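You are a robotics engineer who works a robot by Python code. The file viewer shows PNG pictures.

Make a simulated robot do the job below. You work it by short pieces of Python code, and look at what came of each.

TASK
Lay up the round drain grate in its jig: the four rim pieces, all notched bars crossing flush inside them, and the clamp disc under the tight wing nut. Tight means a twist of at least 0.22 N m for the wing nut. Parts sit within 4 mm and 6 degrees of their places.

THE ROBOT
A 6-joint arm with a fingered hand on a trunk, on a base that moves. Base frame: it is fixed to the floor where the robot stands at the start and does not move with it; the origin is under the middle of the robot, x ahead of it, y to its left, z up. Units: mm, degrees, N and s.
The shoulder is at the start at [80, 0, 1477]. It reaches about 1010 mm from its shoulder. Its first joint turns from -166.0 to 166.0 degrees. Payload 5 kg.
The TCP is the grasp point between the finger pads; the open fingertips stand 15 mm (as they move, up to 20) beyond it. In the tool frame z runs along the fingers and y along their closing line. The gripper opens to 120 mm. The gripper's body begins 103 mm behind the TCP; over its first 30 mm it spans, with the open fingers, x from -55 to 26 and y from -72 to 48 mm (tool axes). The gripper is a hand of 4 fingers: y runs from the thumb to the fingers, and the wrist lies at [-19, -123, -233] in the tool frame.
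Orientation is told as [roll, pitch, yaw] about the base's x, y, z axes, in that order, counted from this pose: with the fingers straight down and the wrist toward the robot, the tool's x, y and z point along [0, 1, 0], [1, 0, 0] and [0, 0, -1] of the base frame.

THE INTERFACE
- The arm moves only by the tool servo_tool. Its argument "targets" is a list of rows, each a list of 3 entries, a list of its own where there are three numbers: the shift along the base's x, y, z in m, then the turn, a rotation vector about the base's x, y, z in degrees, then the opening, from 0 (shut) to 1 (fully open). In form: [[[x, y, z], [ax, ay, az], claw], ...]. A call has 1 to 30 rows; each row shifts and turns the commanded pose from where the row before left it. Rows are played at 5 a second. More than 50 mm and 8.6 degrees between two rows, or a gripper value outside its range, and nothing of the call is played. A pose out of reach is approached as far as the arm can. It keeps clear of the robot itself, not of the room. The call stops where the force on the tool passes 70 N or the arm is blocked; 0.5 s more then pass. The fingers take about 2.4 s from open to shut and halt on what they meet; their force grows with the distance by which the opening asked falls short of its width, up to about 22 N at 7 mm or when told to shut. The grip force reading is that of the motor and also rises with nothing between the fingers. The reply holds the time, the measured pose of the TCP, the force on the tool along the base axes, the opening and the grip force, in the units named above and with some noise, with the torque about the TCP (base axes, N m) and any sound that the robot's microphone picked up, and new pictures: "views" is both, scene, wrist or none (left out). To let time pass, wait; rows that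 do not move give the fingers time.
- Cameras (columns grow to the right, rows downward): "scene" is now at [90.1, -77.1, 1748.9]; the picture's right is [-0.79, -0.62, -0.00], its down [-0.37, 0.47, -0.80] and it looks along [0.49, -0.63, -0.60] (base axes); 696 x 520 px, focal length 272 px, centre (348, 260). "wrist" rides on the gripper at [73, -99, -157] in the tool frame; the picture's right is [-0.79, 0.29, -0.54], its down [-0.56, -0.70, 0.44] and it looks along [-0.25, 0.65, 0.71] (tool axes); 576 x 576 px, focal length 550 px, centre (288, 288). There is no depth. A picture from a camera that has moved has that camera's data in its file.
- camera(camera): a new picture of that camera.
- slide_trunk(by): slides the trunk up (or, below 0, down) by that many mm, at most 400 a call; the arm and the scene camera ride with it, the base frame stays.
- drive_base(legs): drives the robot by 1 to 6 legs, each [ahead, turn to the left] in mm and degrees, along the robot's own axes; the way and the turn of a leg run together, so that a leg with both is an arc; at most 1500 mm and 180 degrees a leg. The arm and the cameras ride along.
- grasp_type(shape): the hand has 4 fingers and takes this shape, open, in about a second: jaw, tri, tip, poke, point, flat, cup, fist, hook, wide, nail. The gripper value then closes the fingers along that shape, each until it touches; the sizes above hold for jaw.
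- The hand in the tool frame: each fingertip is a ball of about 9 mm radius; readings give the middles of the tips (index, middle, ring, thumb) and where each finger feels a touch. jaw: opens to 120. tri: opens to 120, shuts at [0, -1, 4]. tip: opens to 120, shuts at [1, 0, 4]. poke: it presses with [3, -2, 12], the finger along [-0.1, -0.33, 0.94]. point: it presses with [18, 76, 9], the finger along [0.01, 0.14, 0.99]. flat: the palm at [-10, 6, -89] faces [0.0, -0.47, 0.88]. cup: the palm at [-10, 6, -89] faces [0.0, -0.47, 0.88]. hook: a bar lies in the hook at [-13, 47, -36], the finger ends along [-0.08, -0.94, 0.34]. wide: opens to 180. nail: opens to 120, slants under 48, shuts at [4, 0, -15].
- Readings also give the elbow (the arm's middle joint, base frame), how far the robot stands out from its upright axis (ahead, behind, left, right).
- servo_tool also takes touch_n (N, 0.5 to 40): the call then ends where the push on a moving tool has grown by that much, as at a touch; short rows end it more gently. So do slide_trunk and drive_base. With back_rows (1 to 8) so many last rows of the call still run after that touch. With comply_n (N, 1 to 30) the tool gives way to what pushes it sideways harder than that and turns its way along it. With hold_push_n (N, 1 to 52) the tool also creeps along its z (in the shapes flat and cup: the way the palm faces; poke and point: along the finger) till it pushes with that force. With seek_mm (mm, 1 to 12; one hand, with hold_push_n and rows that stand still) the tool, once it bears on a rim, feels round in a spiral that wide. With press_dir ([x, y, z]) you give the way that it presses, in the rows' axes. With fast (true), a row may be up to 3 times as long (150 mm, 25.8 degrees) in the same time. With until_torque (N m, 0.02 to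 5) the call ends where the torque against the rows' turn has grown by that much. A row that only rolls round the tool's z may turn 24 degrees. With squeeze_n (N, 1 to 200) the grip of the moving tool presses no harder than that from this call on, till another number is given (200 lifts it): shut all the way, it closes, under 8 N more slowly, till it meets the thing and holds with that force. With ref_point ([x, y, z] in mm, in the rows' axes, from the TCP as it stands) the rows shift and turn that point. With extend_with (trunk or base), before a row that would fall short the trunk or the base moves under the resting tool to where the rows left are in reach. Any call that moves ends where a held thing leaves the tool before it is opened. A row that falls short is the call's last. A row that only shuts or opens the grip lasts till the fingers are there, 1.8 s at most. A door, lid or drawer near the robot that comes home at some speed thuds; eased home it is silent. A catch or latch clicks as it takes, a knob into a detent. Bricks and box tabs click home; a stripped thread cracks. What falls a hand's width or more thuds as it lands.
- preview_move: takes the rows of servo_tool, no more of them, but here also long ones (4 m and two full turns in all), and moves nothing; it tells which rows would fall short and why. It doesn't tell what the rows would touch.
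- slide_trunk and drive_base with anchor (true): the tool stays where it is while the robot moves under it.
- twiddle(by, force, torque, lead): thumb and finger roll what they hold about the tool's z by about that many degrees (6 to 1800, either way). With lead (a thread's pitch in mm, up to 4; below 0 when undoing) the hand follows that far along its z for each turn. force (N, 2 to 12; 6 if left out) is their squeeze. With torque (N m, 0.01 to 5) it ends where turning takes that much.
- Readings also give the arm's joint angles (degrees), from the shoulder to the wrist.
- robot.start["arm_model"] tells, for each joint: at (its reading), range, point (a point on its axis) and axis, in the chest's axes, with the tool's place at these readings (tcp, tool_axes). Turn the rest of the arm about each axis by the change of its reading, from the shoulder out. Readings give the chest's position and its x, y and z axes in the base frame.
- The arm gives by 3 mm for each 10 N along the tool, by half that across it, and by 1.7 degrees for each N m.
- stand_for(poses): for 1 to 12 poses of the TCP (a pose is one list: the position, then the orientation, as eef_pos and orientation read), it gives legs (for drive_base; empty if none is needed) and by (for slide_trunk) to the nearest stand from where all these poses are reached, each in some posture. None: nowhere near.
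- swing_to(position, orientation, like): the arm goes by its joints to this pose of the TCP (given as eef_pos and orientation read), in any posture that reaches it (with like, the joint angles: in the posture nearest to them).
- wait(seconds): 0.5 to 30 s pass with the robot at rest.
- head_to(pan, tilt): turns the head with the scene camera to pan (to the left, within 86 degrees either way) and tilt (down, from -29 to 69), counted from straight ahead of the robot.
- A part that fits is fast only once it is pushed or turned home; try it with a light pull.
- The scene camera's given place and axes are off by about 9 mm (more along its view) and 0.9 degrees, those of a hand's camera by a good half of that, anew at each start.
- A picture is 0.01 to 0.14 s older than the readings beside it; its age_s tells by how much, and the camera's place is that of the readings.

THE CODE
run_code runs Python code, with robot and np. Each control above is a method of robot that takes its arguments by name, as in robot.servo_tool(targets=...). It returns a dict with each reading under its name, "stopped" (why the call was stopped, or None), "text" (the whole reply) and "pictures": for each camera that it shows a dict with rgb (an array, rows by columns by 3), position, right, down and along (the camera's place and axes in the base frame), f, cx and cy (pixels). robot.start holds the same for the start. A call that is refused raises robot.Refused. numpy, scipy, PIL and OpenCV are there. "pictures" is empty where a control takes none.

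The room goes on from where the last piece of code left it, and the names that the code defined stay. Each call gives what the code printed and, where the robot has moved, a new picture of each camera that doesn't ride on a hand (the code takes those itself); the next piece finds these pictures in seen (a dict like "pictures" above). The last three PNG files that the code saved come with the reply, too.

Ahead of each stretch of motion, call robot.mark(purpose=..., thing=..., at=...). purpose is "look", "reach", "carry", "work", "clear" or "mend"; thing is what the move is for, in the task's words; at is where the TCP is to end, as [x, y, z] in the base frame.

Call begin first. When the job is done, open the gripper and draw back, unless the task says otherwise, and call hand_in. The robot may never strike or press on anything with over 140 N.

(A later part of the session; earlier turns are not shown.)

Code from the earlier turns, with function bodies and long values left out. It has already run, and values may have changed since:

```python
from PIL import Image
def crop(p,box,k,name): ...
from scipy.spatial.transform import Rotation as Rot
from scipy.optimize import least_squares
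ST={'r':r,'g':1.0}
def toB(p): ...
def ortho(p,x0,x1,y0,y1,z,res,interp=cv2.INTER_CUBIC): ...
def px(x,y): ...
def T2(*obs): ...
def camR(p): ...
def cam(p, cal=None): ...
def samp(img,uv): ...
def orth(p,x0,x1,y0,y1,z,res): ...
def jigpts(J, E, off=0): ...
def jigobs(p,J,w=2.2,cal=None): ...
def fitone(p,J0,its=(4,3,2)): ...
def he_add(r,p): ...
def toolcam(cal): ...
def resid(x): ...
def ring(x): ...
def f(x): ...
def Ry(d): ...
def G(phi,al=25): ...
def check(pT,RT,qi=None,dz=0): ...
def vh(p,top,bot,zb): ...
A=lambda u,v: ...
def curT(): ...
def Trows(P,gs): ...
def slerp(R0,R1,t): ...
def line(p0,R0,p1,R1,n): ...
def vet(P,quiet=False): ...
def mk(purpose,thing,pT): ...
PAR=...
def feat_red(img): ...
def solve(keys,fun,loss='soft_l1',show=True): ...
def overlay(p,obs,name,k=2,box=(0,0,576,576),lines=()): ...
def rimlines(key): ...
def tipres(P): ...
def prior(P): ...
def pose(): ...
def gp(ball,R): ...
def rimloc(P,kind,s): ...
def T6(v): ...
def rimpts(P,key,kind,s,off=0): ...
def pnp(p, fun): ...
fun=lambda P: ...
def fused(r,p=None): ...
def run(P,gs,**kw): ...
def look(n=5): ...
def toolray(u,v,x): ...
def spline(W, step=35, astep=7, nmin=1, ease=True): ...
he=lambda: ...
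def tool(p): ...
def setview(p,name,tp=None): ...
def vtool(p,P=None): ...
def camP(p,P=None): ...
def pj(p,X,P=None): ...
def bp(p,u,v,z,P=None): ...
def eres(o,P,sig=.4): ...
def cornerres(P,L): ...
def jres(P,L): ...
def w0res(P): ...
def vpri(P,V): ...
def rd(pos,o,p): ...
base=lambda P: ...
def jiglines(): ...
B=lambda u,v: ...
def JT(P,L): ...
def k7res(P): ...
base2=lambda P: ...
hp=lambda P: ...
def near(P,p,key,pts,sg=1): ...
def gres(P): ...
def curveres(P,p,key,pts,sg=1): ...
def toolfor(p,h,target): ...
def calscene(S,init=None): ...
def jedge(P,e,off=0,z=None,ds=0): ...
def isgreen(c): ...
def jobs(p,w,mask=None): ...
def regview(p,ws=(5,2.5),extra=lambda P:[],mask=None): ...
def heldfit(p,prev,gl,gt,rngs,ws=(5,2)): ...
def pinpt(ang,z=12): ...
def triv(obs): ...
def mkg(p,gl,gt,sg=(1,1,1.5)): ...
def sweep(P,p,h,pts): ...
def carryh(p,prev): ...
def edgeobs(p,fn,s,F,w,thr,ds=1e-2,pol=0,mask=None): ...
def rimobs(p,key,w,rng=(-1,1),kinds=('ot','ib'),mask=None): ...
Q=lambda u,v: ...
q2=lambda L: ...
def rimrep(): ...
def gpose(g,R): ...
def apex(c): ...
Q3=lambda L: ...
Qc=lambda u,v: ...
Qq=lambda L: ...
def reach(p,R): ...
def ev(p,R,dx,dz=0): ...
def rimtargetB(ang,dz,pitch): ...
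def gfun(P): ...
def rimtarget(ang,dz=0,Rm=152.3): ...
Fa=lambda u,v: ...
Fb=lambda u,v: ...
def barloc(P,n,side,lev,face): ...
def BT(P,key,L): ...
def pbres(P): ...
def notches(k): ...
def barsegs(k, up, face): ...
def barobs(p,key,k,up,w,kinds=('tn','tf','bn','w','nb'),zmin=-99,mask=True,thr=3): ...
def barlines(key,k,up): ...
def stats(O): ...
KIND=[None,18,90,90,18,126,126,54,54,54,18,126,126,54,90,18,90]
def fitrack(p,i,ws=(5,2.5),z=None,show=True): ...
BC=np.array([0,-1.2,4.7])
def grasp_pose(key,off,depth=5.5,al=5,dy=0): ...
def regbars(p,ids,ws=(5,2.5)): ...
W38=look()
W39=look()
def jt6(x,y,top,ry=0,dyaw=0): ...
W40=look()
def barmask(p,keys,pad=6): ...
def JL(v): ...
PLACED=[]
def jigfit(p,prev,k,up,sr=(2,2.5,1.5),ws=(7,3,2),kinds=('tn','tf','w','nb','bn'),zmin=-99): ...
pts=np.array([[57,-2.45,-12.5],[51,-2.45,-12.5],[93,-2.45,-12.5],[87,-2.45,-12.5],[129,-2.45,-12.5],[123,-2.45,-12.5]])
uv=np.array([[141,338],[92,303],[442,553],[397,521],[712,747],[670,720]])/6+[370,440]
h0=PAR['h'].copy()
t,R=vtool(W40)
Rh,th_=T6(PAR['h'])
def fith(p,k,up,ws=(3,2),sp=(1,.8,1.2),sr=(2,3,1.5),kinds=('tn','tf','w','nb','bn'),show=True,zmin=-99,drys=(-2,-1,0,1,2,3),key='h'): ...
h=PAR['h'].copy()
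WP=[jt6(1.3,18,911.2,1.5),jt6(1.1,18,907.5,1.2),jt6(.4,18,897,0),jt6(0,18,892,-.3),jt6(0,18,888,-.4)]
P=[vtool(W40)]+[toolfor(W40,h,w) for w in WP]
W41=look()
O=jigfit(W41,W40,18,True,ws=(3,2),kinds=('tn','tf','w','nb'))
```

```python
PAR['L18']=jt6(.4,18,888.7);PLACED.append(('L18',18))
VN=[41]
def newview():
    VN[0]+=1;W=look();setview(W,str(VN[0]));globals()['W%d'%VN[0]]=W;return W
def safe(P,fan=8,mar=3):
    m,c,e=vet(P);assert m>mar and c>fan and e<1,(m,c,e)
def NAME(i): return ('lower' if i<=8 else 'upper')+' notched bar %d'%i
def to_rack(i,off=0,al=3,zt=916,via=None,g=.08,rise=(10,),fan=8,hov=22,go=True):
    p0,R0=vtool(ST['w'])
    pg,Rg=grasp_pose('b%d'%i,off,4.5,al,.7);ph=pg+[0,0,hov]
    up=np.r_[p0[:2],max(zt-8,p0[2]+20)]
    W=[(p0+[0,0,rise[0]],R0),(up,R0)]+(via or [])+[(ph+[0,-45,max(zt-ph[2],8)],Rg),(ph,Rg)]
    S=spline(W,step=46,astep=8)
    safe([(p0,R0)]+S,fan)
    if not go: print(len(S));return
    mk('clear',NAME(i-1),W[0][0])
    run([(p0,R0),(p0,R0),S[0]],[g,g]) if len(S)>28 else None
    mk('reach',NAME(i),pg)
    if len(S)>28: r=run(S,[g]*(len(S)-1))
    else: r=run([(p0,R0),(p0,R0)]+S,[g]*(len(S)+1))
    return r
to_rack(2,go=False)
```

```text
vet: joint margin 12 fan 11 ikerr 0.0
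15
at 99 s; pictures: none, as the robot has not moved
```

```python
def release(thing,dz=26,g=.08,fan=8,dxy=(0,0)):
    p0,R0=vtool(ST['w']);P=[(p0,R0),(p0,R0),(p0+[0,0,7],R0),(p0+[dxy[0],dxy[1],dz],R0)]
    safe(P,fan);mk('clear',thing,P[-1][0]);return run(P,[g]*3)
def to_rack(i,off=0,al=3,zt=920,via=None,g=.08,fan=8,hov=22,go=True):
    p0,R0=ST['pose']
    pg,Rg=grasp_pose('b%d'%i,off,4.5,al,.7);ph=pg+[0,0,hov]
    W=[(p0,R0)]+(via or [])+[(ph+[0,-45,max(zt-ph[2],8)],Rg),(ph,Rg)]
    S=spline(W,step=46,astep=8)
    safe(S,fan)
    if not go: print(len(S));return
    mk('reach',NAME(i),pg)
    r=run(S,[g]*(len(S)-1))
    W=newview();O=rackfit(W,i)
    overlay(W,O,'a.png',2,lines=barlines('b%d'%i,KIND[i],i<=8));return W
def rackfit(p,i,ws=(6,3,2)):
    key='b%d'%i;b0=PAR[key].copy();best=None
    for dx in(0,-2.5,2.5):
        PAR[key]=b0+[dx,0,0,0,0,0]
        pri=lambda P:[P[key][3:5]/[1.5,.05],[(P[key][5]+.39)/.4,(P[key][0]-b0[0])/3,(P[key][2]-884.3)/.2]]
        for w in ws:
            O=barobs(p,key,KIND[i],i<=8,w,('tn','tf','w','nb') if i<=8 else('tn','tf','e','w','nb'),zmin=-14 if i<=8 else -19)
            solve([key],lambda P:[eres(o,P) for o in O]+pri(P),show=False)
        sc=sum(np.exp(-.5*(((pj(p,o['fn'](PAR,o['s']))-o['uv'])*o['n']).sum(1)/.5)**2).sum()*(3 if o['kind'] in('w','nb','e') else 1) for o in O if len(o['s']))-.5*sum((np.array(x)**2).sum() for x in pri(PAR))
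        if best is None or sc>best[0]:best=(sc,PAR[key].copy(),O)
    PAR[key]=best[1];print(key,PAR[key],'d',PAR[key]-b0,'sc %.0f'%best[0],stats(best[2]));return best[2]
release(NAME(1))
W=to_rack(2)
```

```text
vet: joint margin 11 fan 11 ikerr 0.0
t 101.3 T [843.2 -67.9 916. ] oriT [-8.5 -3.9 89.4] F_T [0.5 0.3 1. ] M [-0.02  0.   -0.01] gap 10.7 ff 0.0 q [22.0, 30.5, 0.0, 65.0, 41.4, -104.1, -110.5] stop None
   pose [842.82 -67.53 916.08] err [-0.14 -0.75  1.4 ] [-0.11 -0.18  0.05] tips [11.2, 13.6, 5.1] [0.4, -15.3, 2.9] []
vet: joint margin 11 fan 22 ikerr 0.0
t 104.4 T [847.7 472.7 907. ] oriT [-2.7 -0.1 89.4] F_T [ 0.4  0.1 -0.5] M [ 0.04 -0.05 -0.01] gap 10.9 ff 0.0 q [-32.6, 39.6, 0.0, 48.8, 32.8, -69.6, -68.2] stop None
   pose [847.05 473.35 907.  ] err [-0.71  0.22 -0.21] [ 0.09  0.3  -0.24] tips [11.2, 13.6, 5.1] [0.4, -15.3, 2.9] []
b2 [849.22 472.19 884.31  -0.3   -0.    -0.4 ] d [ 1.22  0.97 -0.7  -0.36 -0.   -0.02] sc 145 [('tn', 35, 0.05, 0.16), ('tf', 34, 0.18, 0.39), ('w', 24, 0.02, 0.3), ('nb', 8, -0.02, 0.18)]
at 104 s; pictures: scene, a.png
```

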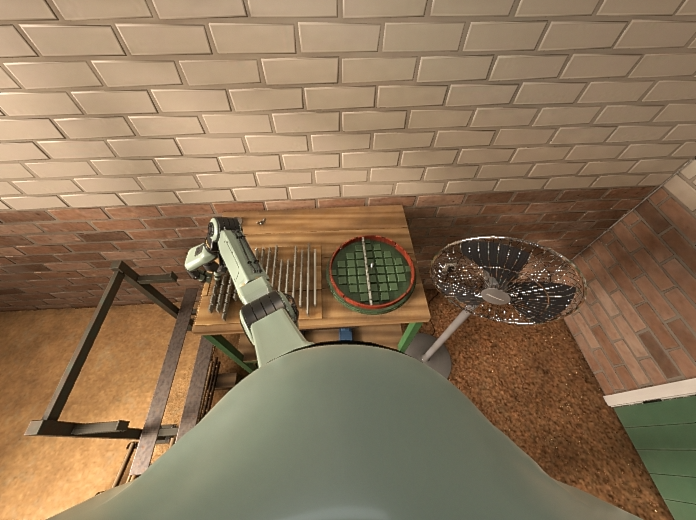

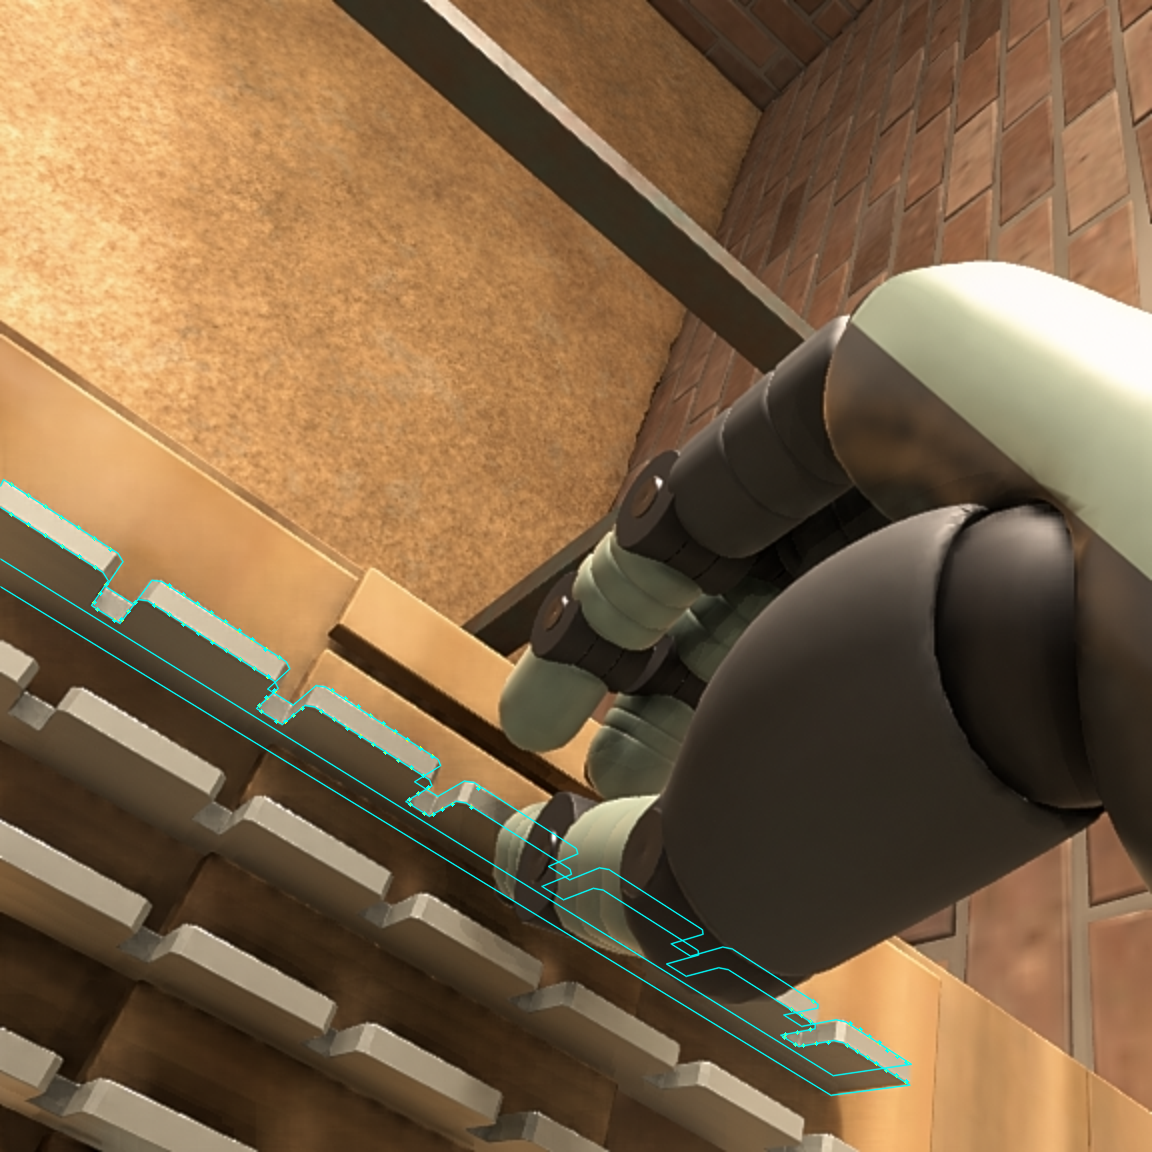

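```python
def pick_carry(i,tg,off=0,al=3,depth=4.5,via=None,fan=8,go=True,lift=40,app=(0,40,12),g=.08):
    W0=ST['w'];key='b%d'%i;p0,R0=vtool(W0)
    pg,Rg=grasp_pose(key,off,depth,al,.5)
    pc=pg+[0,-.4,0]
    fake={'tp':(pc,Rg)};h=PAR[key].copy()
    pt,Rt=toolfor(fake,h,tg)
    S=spline([(pc+[0,0,16],Rg),(pc+[0,0,lift],Rg)]+(via(pc,Rg,pt,Rt) if via else [])+[(pt+app,Rt),(pt,Rt)],step=46,astep=8)
    A=[(p0,R0),(pg+[0,0,11],Rg),(pg+[0,0,3],Rg),(pg,Rg),(pc,Rg),(pc,Rg)]
    safe(A+S,fan)
    if not go: print(len(S));return
    run(A,[g,g,g,g,0],squeeze_n=20) if False else run(A[:4]+[A[3]],[g,g,g,0],squeeze_n=20)
    Wg=newview();regbars(Wg,[j for j in(i+1,i+2) if j<=16 and 'fit%d'%j in ST]) if False else None
    r=ST['r'];print('touch',r['touch'],'ff',r['finger_force'])
    assert r['stopped'] is None and r['finger_force']>10
    PAR['h']=h;O=fith(Wg,KIND[i],i<=8,kinds=('tn','tf','w','nb') if i<=8 else('tn','tf','e','w','nb'),zmin=-14 if i<=8 else -19,sr=(1.5,.2,.6),sp=(1,1,.6),drys=(0,))
    pc,Rg=vtool(Wg);pt,Rt=toolfor(Wg,PAR['h'],tg)
    S=spline([(pc+[0,0,16],Rg),(pc+[0,0,lift],Rg)]+(via(pc,Rg,pt,Rt) if via else [])+[(pt+app,Rt),(pt,Rt)],step=46,astep=8)
    S=[(pc,Rg),(pc+[0,0,5],Rg)]+S
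    safe(S,fan);mk('carry',NAME(i),pt-[0,0,30])
    while len(S)>31:
        run(S[:21],[0]*20);S=S[20:]
    r=run(S,[0]*(len(S)-1))
    W=newview();O=jigfit(W,Wg,KIND[i],i<=8,ws=(3,2))
    overlay(W,O+W['jo'],'a.png',2,lines=barlines('h',KIND[i],i<=8));return W
W=pick_carry(2,jt6(0,85,918))
```

```text
vet: joint margin 12 fan 110 ikerr 0.0
t 106.6 T [849.6 474.5 882.1] oriT [-3.2  0.  90. ] F_T [ 0.2  1.5 -0.6] M [-0.    0.03 -0.01] gap 2.1 ff 19.9 q [-32.5, 41.2, 0.0, 41.9, 34.1, -65.1, -72.2] stop None
   pose [849.65 473.97 882.65] err [ 0.66  0.1  -1.85] [ 0.07 -0.18  0.32] tips [11.4, 8.0, 4.6] [0.4, -11.2, 2.7] ['touch: [[10.9, 0.7, 3.5], [-11.6, 0.7, 4.2], -, [0.2, -4.1, 3.5]]']
touch [[10.9, 0.7, 3.5], [-11.6, 0.7, 4.2], None, [0.2, -4.1, 3.5]] ff 19.9
h [848.85 473.39 883.88  -2.33  -0.04  -0.35] d [-0.37  1.2  -0.43 -2.03 -0.04  0.05] grip in bar [ 1.06 -0.37 -5.94] sc 138 [('tn', 36, 0.03, 0.2), ('tf', 33, 0.21, 0.29), ('w', 22, -0.01, 0.3), ('nb', 8, -0.24, 0.06)]
vet: joint margin 12 fan 100 ikerr 0.0
t 108.1 T [849.8 445.1 923.8] oriT [-3.6  0.2 89.8] F_T [ 0.2  1.  -0.8] M [-0.06  0.    0.02] gap 0.6 ff 19.8 q [-29.9, 36.3, 0.0, 58.1, 32.5, -75.6, -68.1] stop stopped in row 6: the held thing left the tool; the commanded pose is now the measured one
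   pose [850.04 443.61 924.36] err [-12.57 443.73   7.56] [-2.52 -0.46 -0.04] tips [10.9, 4.8, 3.7] [-0.4, -4.3, 0.6] ['stopped in row 6: the held thing left the tool; the commanded pose is now the measured one']
reg [0. 0. 0. 0. 0. 0.] []
h [848.13 443.88 925.71  -3.53  -9.66  -5.88] d [-1.1   0.84  0.13 -1.01 -9.18 -5.47] grip in bar [ 1.29 -0.86 -6.41] sc 46 [('tn', 27, -0.0, 0.13), ('tf', 5, -0.41, 0.85), ('w', 1, -0.02, 0.0), ('nb', 4, 1.46, 0.16), ('bn', 44, -0.07, 0.57)]
in jig [-16.62 529.53 925.71  -3.53  -9.66  -5.5 ]
at 108 s; pictures: scene, a.png
```

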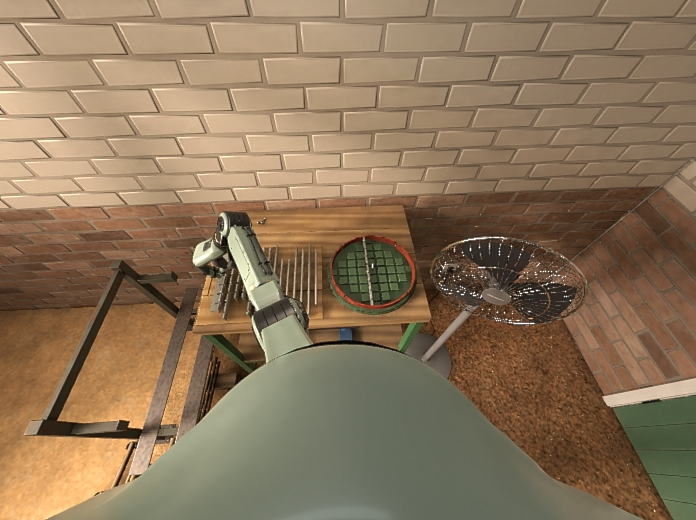

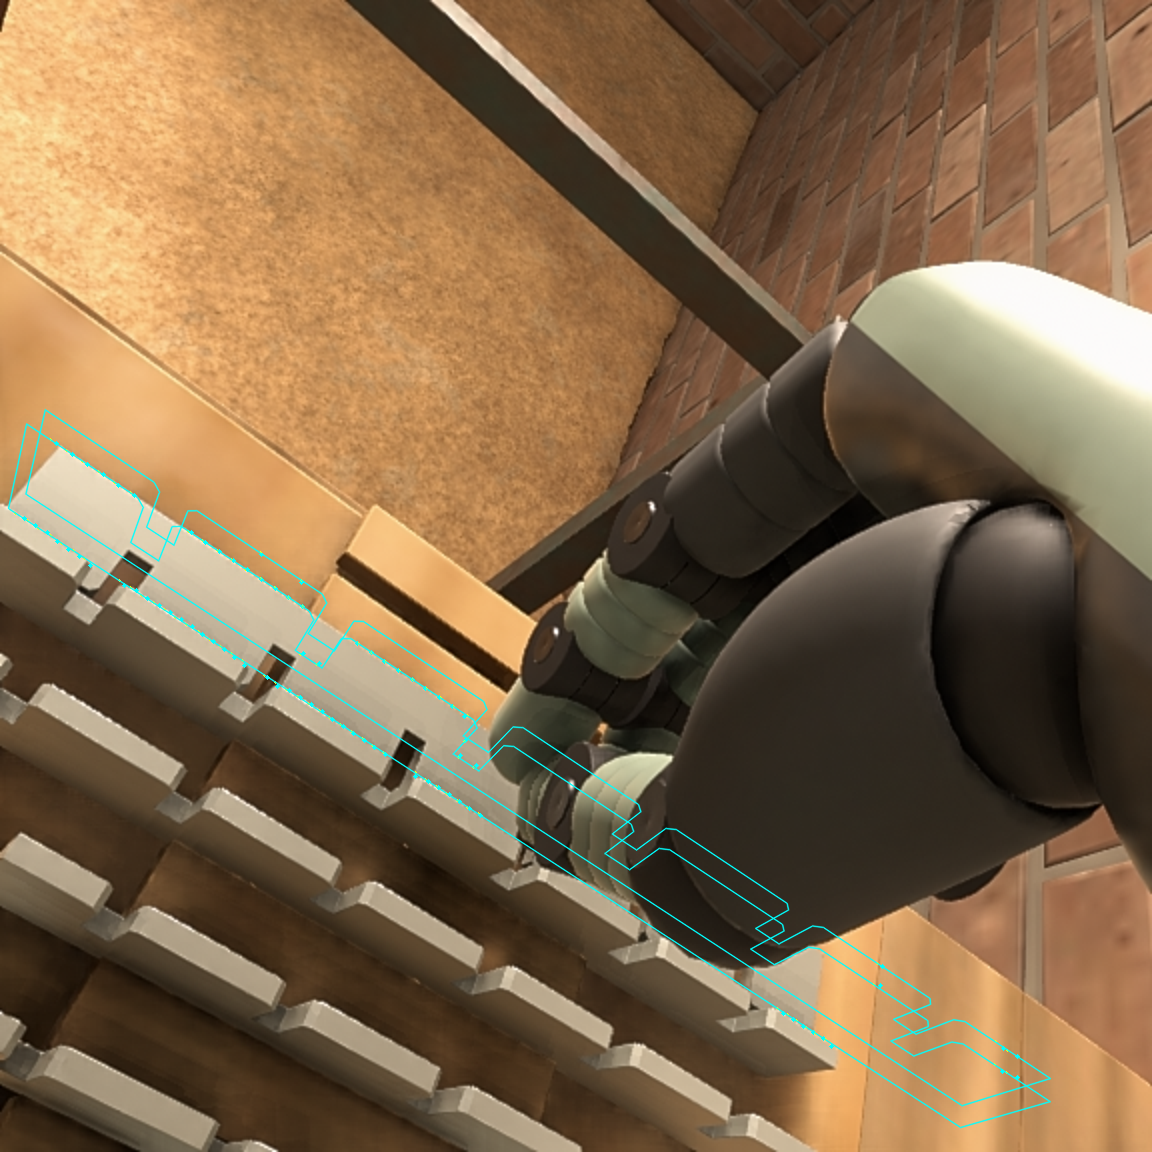

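```python
print(VN, ST['r']['text'])
a=Image.fromarray(W38['rgb']).crop((200,280,400,480)).resize((800,800),Image.BICUBIC)
b=Image.fromarray(W43['rgb']).crop((200,280,400,480)).resize((800,800),Image.BICUBIC)
c=Image.new('RGB',(1600,800));c.paste(a,(0,0));c.paste(b,(800,0));c=c.point(lambda v:int(255*(v/255)**.7));c.save('a.png')
Image.fromarray(W43['rgb']).resize((1152,1152),Image.BICUBIC).save('b.png')
crop(W44,(0,200,450,560),3,'c.png')
print(W43['r']['text'])
```

```text
[44] clock: 108.1
eef_pos: [851.3, -442.3, 923.8]
orientation: [-3.6, 0.2, 34.7]
contact_force: [0.9, 0.4, -0.8]
moment: [-0.03, 0.05, 0.02]
finger_gap: 0.6
finger_force: 19.8
shape: tri
fingertips: [[10.9, 4.8, 3.7], [-11.3, 3.7, 2.1], [-32.7, -4.3, -77.3], [-0.4, -4.3, 0.6]]
joint angles: [-29.9, 36.3, 0.0, 58.1, 32.5, -75.6, -68.1]
elbow: [450.1, -353.3, 1171.9]
joints allow a turn about the tool's z of: [150.0, -30.0]
trunk travel left (down, up): [-756.0, 84.0]
robot x, y, heading: [171.7, -152.9, -59.3]
stands out: [665.0, 296.0, 491.0, 338.0]
chest position: [177.9, -148.3, 1476.9]
chest axes: [[0.5132, -0.8582, 0.0002], [0.8582, 0.5132, -0.0038], [0.0032, 0.0021, 1.0]]
head pan, tilt: [0.0, 55.1]
stops so far: 1
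stopped in row 6: the held thing left the tool; the commanded pose is now the measured one
clock: 106.6
eef_pos: [875.2, -425.3, 882.1]
orientation: [-3.2, 0.0, 34.9]
contact_force: [1.4, 0.7, -0.6]
moment: [0.02, 0.02, -0.01]
finger_gap: 2.1
finger_force: 19.9
shape: tri
fingertips: [[11.4, 8.0, 4.6], [-12.3, 7.8, 4.2], [-33.3, -7.9, -71.1], [0.4, -11.2, 2.7]]
touch: [[10.9, 0.7, 3.5], [-11.6, 0.7, 4.2], -, [0.2, -4.1, 3.5]]
joint angles: [-32.5, 41.2, 0.0, 41.9, 34.1, -65.1, -72.2]
elbow: [480.9, -352.1, 1197.5]
joints allow a turn about the tool's z of: [130.0, -10.0]
trunk travel left (down, up): [-756.0, 84.0]
robot x, y, heading: [171.8, -152.9, -59.3]
stands out: [665.0, 296.0, 521.0, 338.0]
chest position: [173.4, -150.8, 1477.1]
chest axes: [[0.5132, -0.8583, -0.0001], [0.8583, 0.5132, -0.0001], [0.0002, 0.0, 1.0]]
head pan, tilt: [0.0, 55.0]
stops so far: 1
at 108 s; pictures: a.png, b.png, c.png
```

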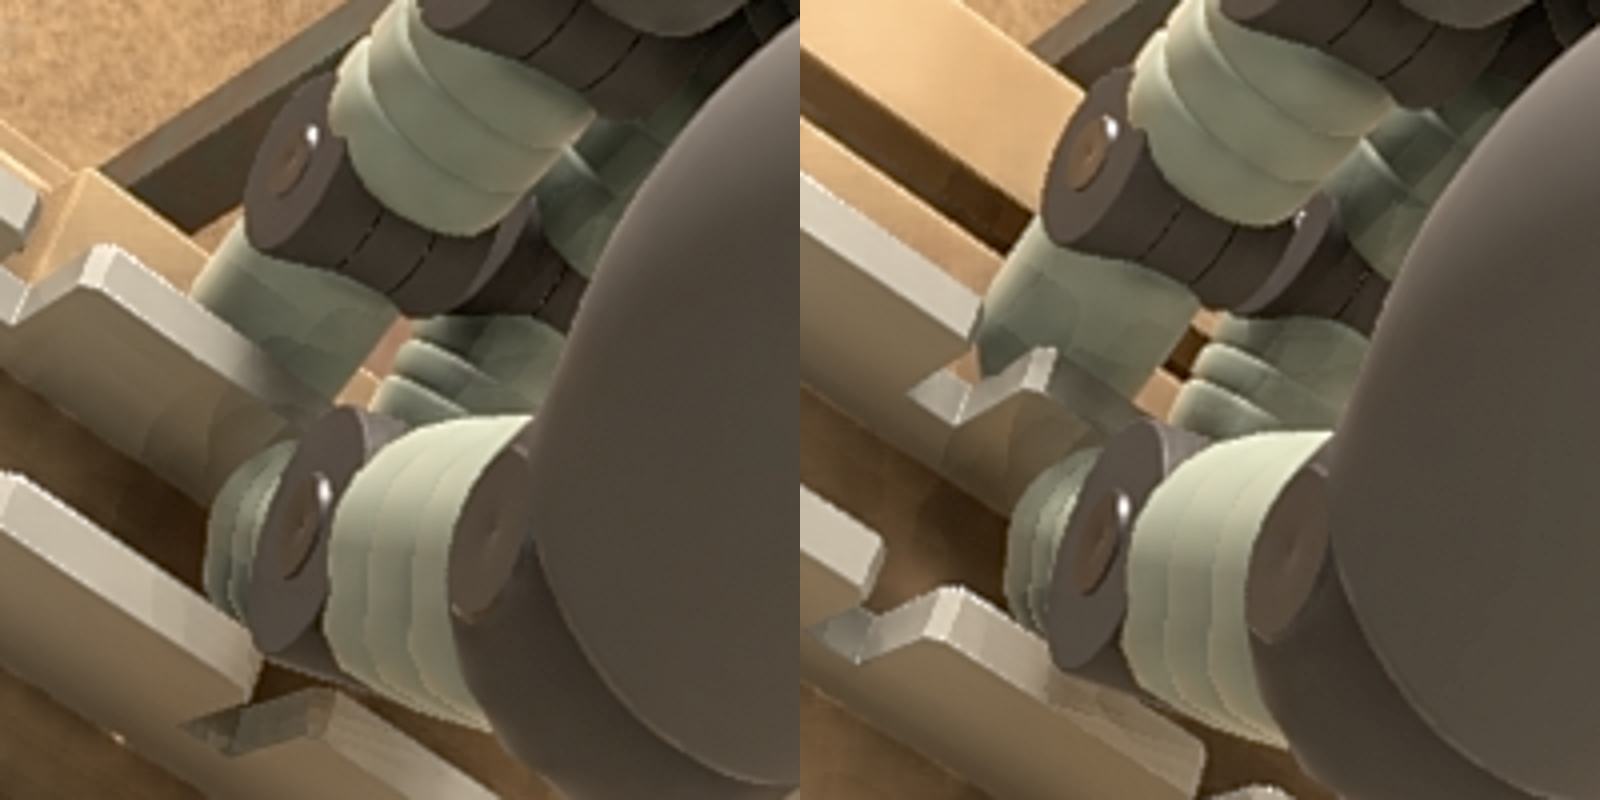

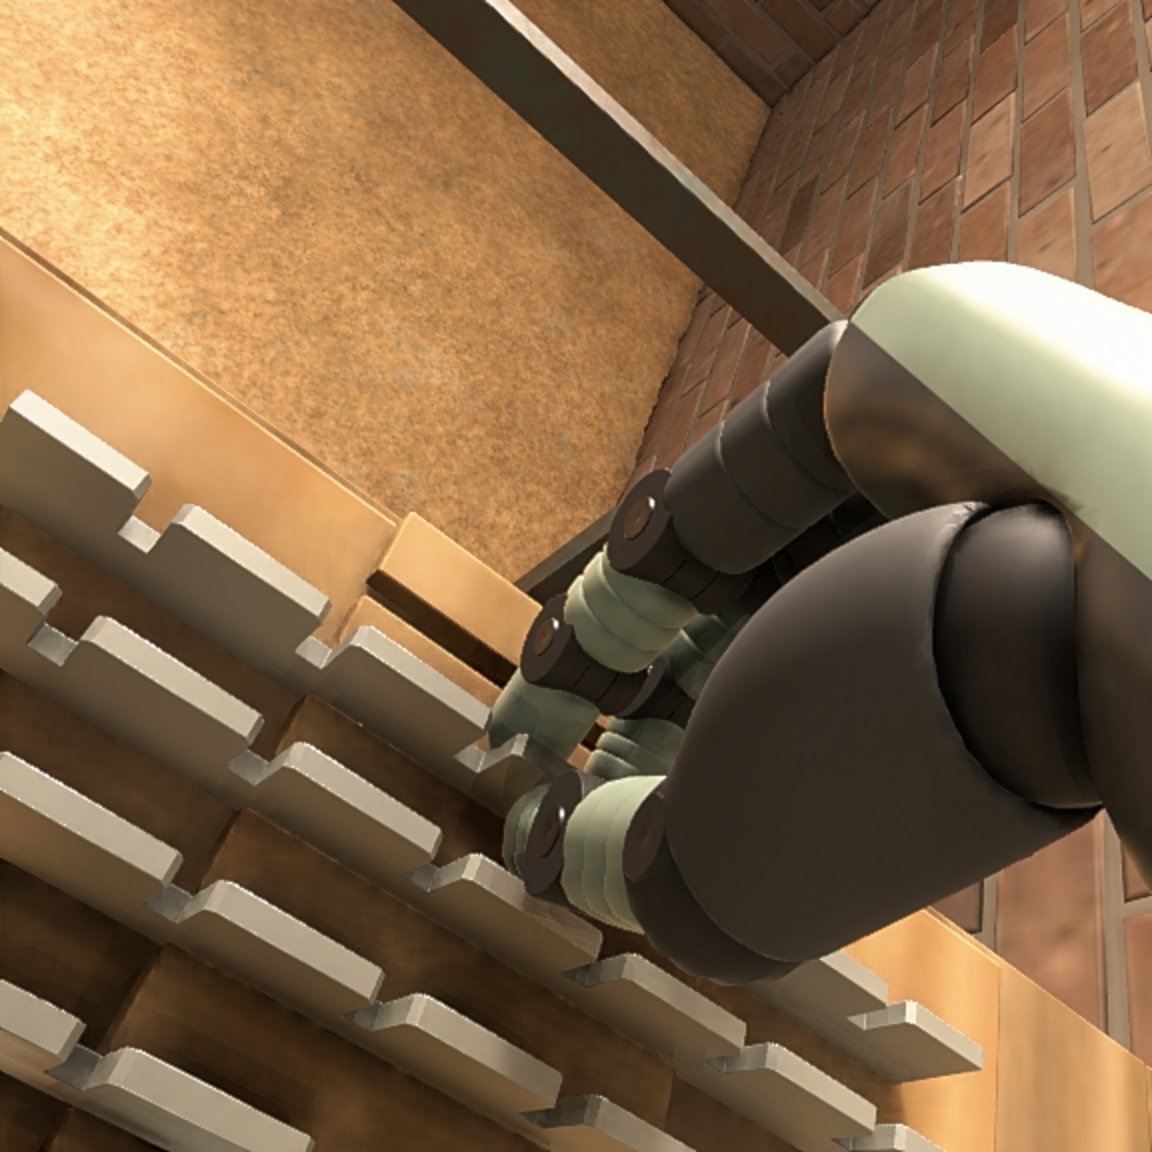

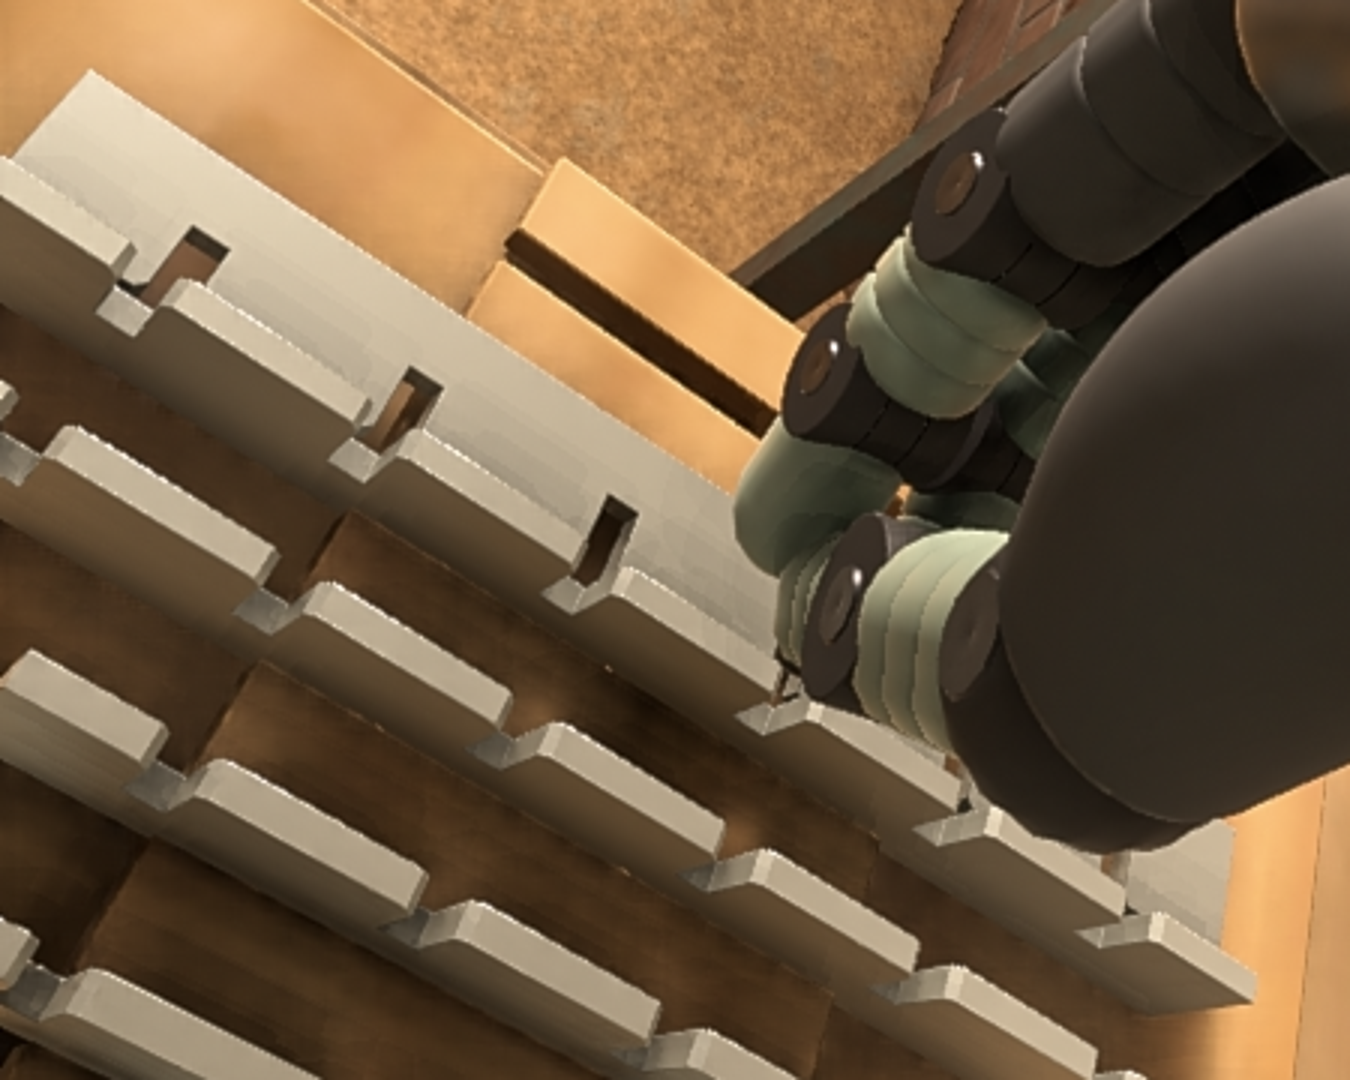

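```python
PAR['v44']=np.zeros(6)
for i in(3,4,5,6): 
    PAR['b%d'%i][2]=884.3
    try: rackfit(W44,i)
    except Exception as e: print(i,e)
PAR['f2']=np.array([848,449.5,871.5,90,0,-.4])
pts=np.array([[-117,2.45,-25],[-93,2.45,-12.5],[-87,2.45,-12.5],[-57,2.45,-12.5],[-51,2.45,-12.5],[-21,2.45,-12.5],[-15,2.45,-12.5],[117,2.45,-25]])
uv=np.array([[91,68],[192,226],[231,249],[410,366],[444,388],[610,494],[638,513],[1234,824]])/3+[0,200]
solve(['f2'],lambda P:[(pj(W44,BT(P,'f2',pts),P)-uv)/.6,(P['f2'][3:5]-[90,0])/[1,.1]])
print(pj(W44,BT(PAR,'f2',pts))-uv)
overlay(W44,[],'a.png',3,box=(0,200,450,560),lines=barlines('f2',90,True)+barlines('b3',90,True))
crop(W39,(120,340,340,540),6,'b.png')
crop(W42,(140,260,340,420),6,'c.png')
```

```text
b3 [848.6  446.56 884.2   -0.09   0.    -0.18] d [ 0.64  0.18 -0.1  -0.4   0.    0.17] sc 134 [('tn', 35, -0.09, 0.15), ('tf', 35, 0.24, 0.27), ('w', 21, -0.1, 0.3), ('nb', 8, -0.19, 0.08)]
b4 [848.45 421.27 884.3   -0.07   0.    -0.33] d [ 0.56  0.67 -0.   -0.07  0.    0.06] sc 179 [('tn', 46, -0.07, 0.18), ('tf', 50, 0.22, 0.17), ('w', 28, -0.07, 0.27), ('nb', 10, -0.03, 0.34)]
b5 [848.27 396.3  884.3    0.11   0.    -0.34] d [0.55 1.   0.   0.11 0.   0.05] sc 107 [('tn', 27, -0.06, 0.24), ('tf', 32, 0.17, 0.18), ('w', 15, 0.02, 0.24), ('nb', 5, -0.13, 0.36)]
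b6 [848.19 371.34 884.31   0.19   0.    -0.31] d [0.64 1.34 0.01 0.19 0.   0.08] sc 26 [('tn', 8, -0.12, 0.12), ('tf', 10, 0.03, 0.09), ('w', 3, 0.06, 0.05)]
f2 [851.98 453.22 867.62  90.09   0.01   0.84] +- [0.14 0.31 0.6  0.92 0.1  0.13]
cost 2.6100628147584333 18
[[-0.55 -0.09]
 [ 0.57  0.23]
 [ 0.07  0.59]
 [ 0.05 -0.11]
 [ 0.09 -0.13]
 [-0.85 -0.53]
 [ 0.22 -0.19]
 [ 0.07  0.31]]
at 108 s; pictures: a.png, b.png, c.png
```

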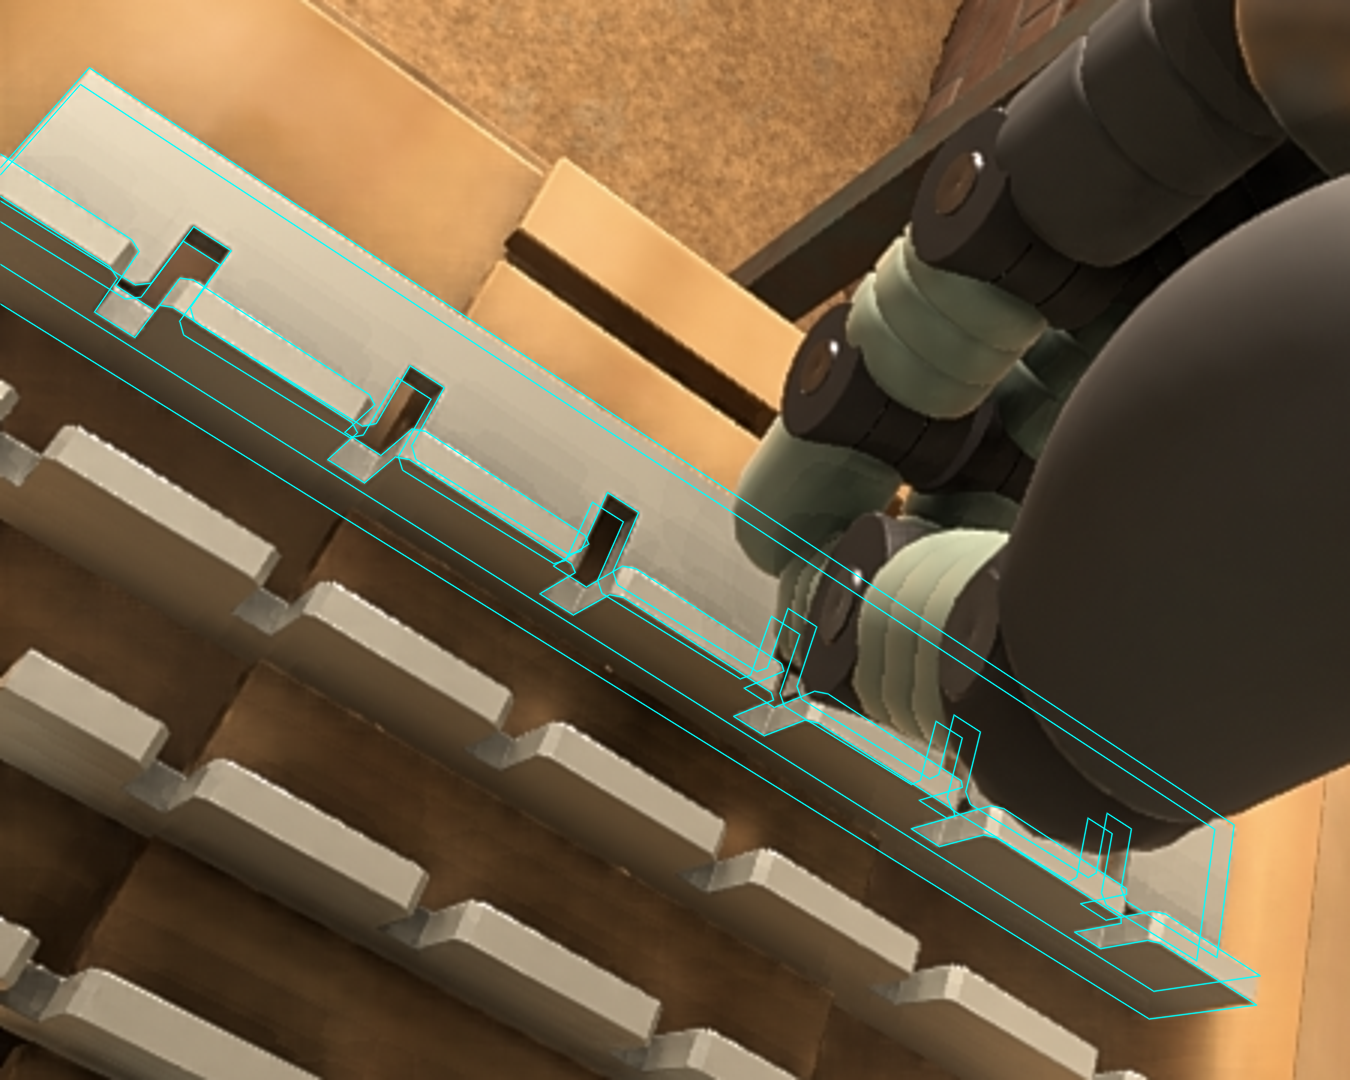

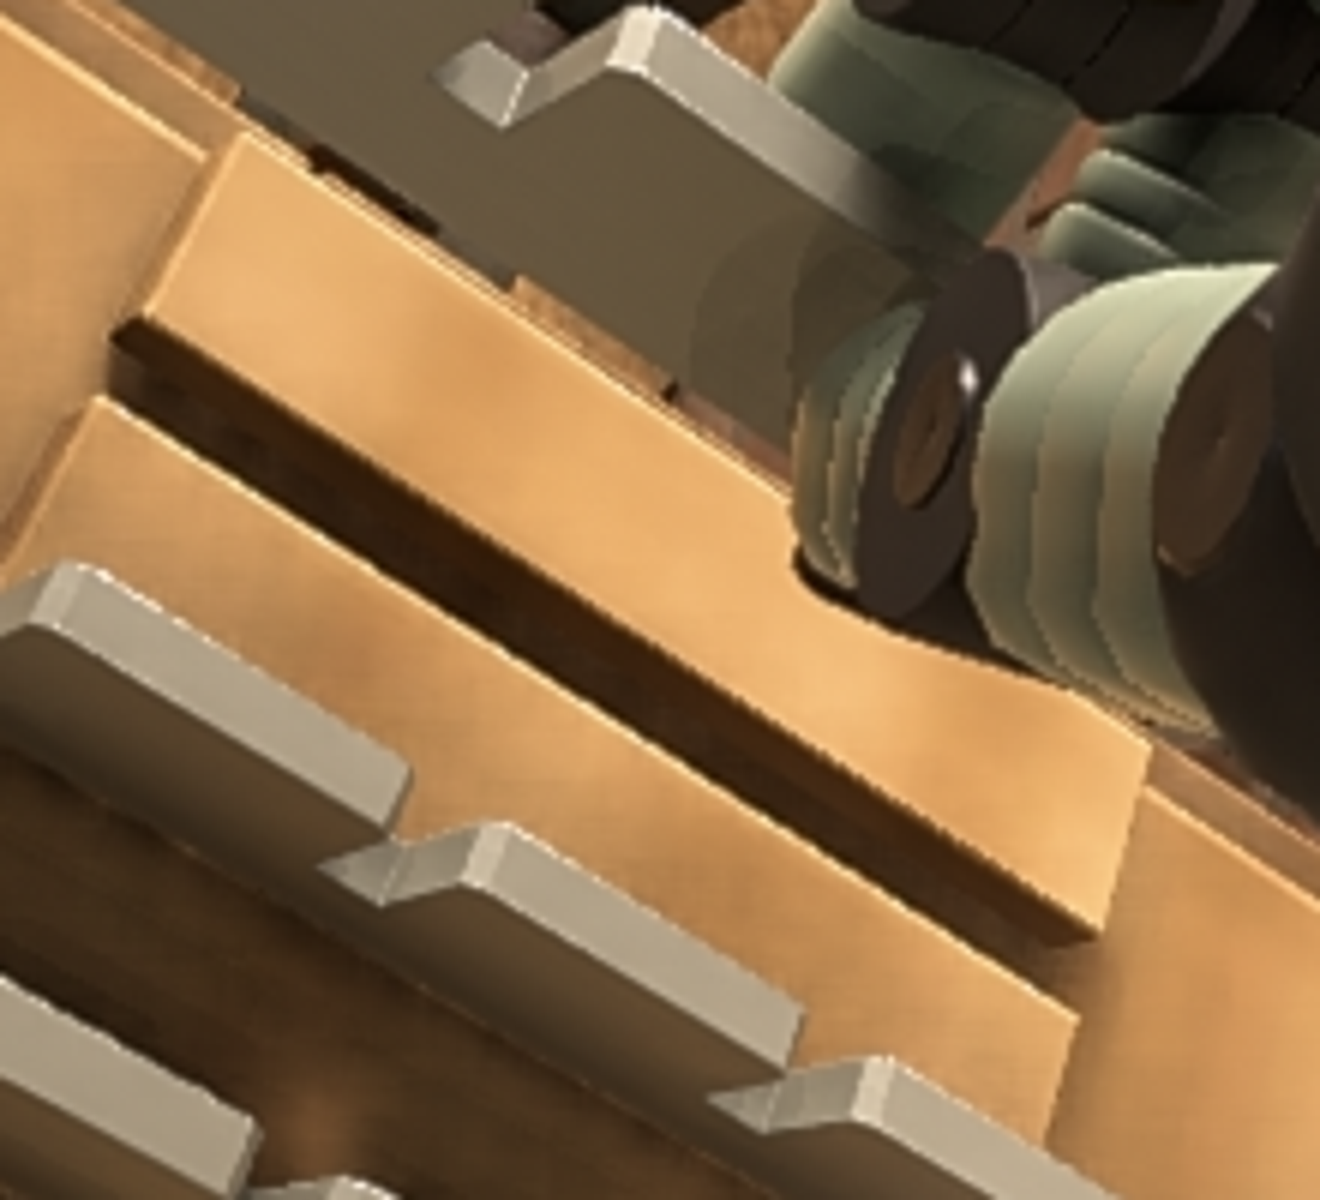

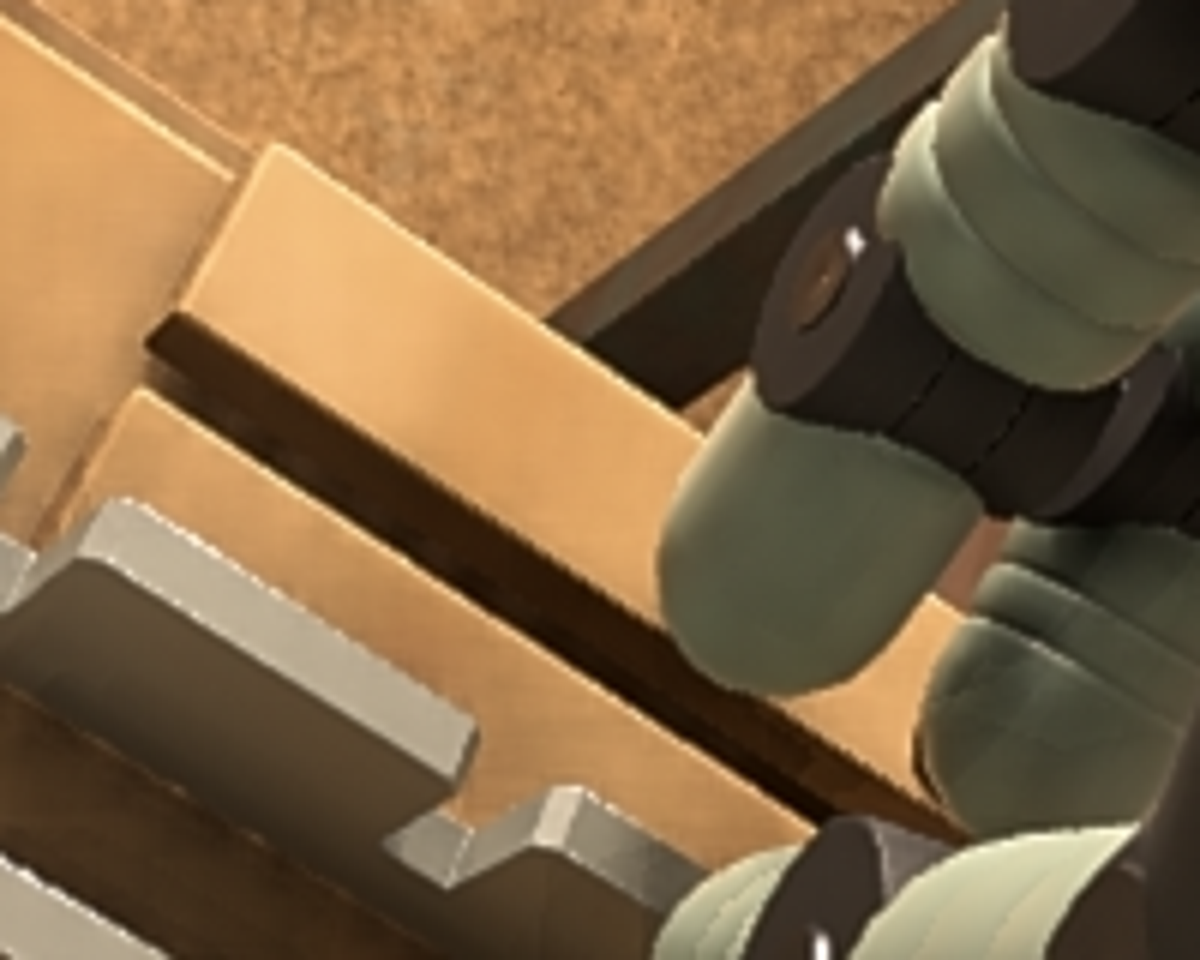

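```python
for W in (W39,W42,W43,W44):
    PAR[W['key']]=np.zeros(6);regbars(W,[3,4],ws=(6,3,2))
A={'outer near':[(W39,120+246/6,340+131/6),(W42,140+274/6,260+142/6),(W44,563/3,200+156/3),(W43,412/2,512/2)],
 'slot1 +y near top':[(W39,120+143/6,340+315/6),(W42,140+180/6,260+310/6),(W44,521/3,200+229/3),(W43,379/2,567/2)],
 'slot1 +y near bot':[(W39,120+108/6,340+336/6),(W42,140+143/6,260+344/6),(W44,503/3,200+243/3),(W43,366/2,582/2)],
 'slot1 -y near top':[(W39,120+100/6,340+394/6),(W42,140+143/6,260+386/6),(W44,503/3,200+260/3),(W43,366/2,596/2)]}
for k,v in A.items():
    s=least_squares(lambda X:np.concatenate([pj(w,X)-[a,b] for w,a,b in v]),[810,500,868]);print(k,s.x,np.round(s.fun,1))
for z in(865,867,869):print(z,bp(W39,120+1150/6,340+742/6,z),bp(W39,120+1100/6,340+935/6,z),bp(W39,120+1078/6,340+1018/6,z))
solve(['f2'],lambda P:[(pj(W44,BT(P,'f2',pts),P)-uv)/.6,(P['f2'][3:5]-[90,0])/[1,.1]])
```

```text
regbars [-0.3  -0.57  0.06  0.   -0.    0.16] [('tn', 25, -0.24, 0.18), ('tf', 27, 0.2, 0.16), ('w', 11, -0.05, 0.34), ('nb', 4, -0.03, 0.2), ('tn', 4, 0.37, 0.14), ('tf', 7, 0.05, 0.05), ('w', 3, 0.1, 0.14)]
regbars [-0.63 -0.4  -0.    0.03 -0.01  0.15] [('tn', 46, -0.25, 0.13), ('tf', 49, 0.01, 0.17), ('w', 27, 0.16, 0.43), ('nb', 10, -0.11, 0.2), ('tn', 25, 0.07, 0.3), ('tf', 30, 0.47, 0.22), ('w', 17, -0.06, 0.25), ('nb', 5, 0.17, 0.05)]
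regbars [-0.11 -0.65 -0.03 -0.04 -0.06  0.05] [('tn', 38, -0.05, 0.18), ('tf', 33, 0.17, 0.16), ('w', 31, -0.08, 0.32), ('nb', 11, -0.0, 0.46), ('tn', 28, -0.13, 0.32), ('tf', 33, 0.09, 0.21), ('w', 18, -0.09, 0.31), ('nb', 4, -0.14, 0.08)]
regbars [-0.02 -0.04  0.1   0.   -0.01  0.  ] [('tn', 35, -0.06, 0.17), ('tf', 35, 0.27, 0.29), ('w', 21, -0.05, 0.31), ('nb', 8, -0.17, 0.09), ('tn', 46, -0.07, 0.17), ('tf', 50, 0.23, 0.18), ('w', 28, -0.02, 0.29), ('nb', 10, -0.05, 0.36)]
outer near [799.47 519.65 864.03] [-0.1 -0.1  0.1  0.3 -0.   0.3  0.  -0.5]
slot1 +y near top [799.07 501.06 865.29] [ 0.2 -0.1 -0.1  0.3 -0.3 -0.7  0.2  0.4]
slot1 +y near bot [799.21 501.34 858.41] [ 0.2  0.   0.   0.3  0.1  0.2 -0.3 -0.4]
slot1 -y near top [799.66 494.7  863.68] [ 0.7 -0.  -0.4  0.5 -0.1  0.1 -0.1 -0.5]
865 [898.88 518.84 865.  ] [899.16 500.75 865.  ] [899.22 493.38 865.  ]
867 [897.51 517.71 867.  ] [897.78 499.77 867.  ] [897.85 492.47 867.  ]
869 [896.14 516.58 869.  ] [896.41 498.79 869.  ] [896.47 491.55 869.  ]
f2 [851.96 453.17 867.73  90.09   0.01   0.85] +- [0.14 0.31 0.6  0.92 0.1  0.13]
cost 2.6041054252966225 18
at 108 s; pictures: none, as the robot has not moved
```

```python
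p0,R0=vtool(W44);R1=G(89.6,0)
pa=np.array([861,464,884.3])
mk('mend',NAME(2),pa+[0,32,-1])
P=[(p0,R0),(p0+[4,9,-5],slerp(R0,R1,.3)),(pa+[-1,0,20],slerp(R0,R1,.9)),(pa+[0,0,7],R1),(pa,R1)]
safe(P)
r=run(P,[0]*4,touch_n=4)
print(r.get('touch'))
W=newview();regbars(W,[3,4],ws=(5,2.5));print(vtool(W)[0])
overlay(W,[],'a.png',2,lines=barlines('f2',90,True)+barlines('b3',90,True))
```

```text
vet: joint margin 32 fan 437 ikerr 0.0
t 110.5 T [861.8 460.7 887.7] oriT [-0.3 -0.1 89.3] F_T [1.1 0.1 1.7] M [0.03 0.02 0.  ] gap 0.1 ff 19.8 q [-30.6, 45.4, 0.0, 34.1, 36.1, -65.3, -74.3] stop None
   pose [861.22 461.26 886.87] err [ 0.22 -2.74  2.57] [ 0.1  -0.25 -0.19] tips [10.9, 4.8, 3.7] [-0.4, -4.3, 0.6] []
None
regbars [ 0.37 -0.11 -1.27 -0.03 -0.02 -0.03] [('tn', 7, 1.49, 0.24), ('tf', 6, -2.39, 0.17), ('w', 13, -0.03, 1.69), ('nb', 4, 0.61, 0.23), ('tn', 37, -0.24, 0.27), ('tf', 42, -0.19, 0.39), ('w', 23, -0.01, 0.45), ('nb', 8, -0.35, 0.43)]
[861.59 461.15 885.6 ]
at 111 s; pictures: scene, a.png
```

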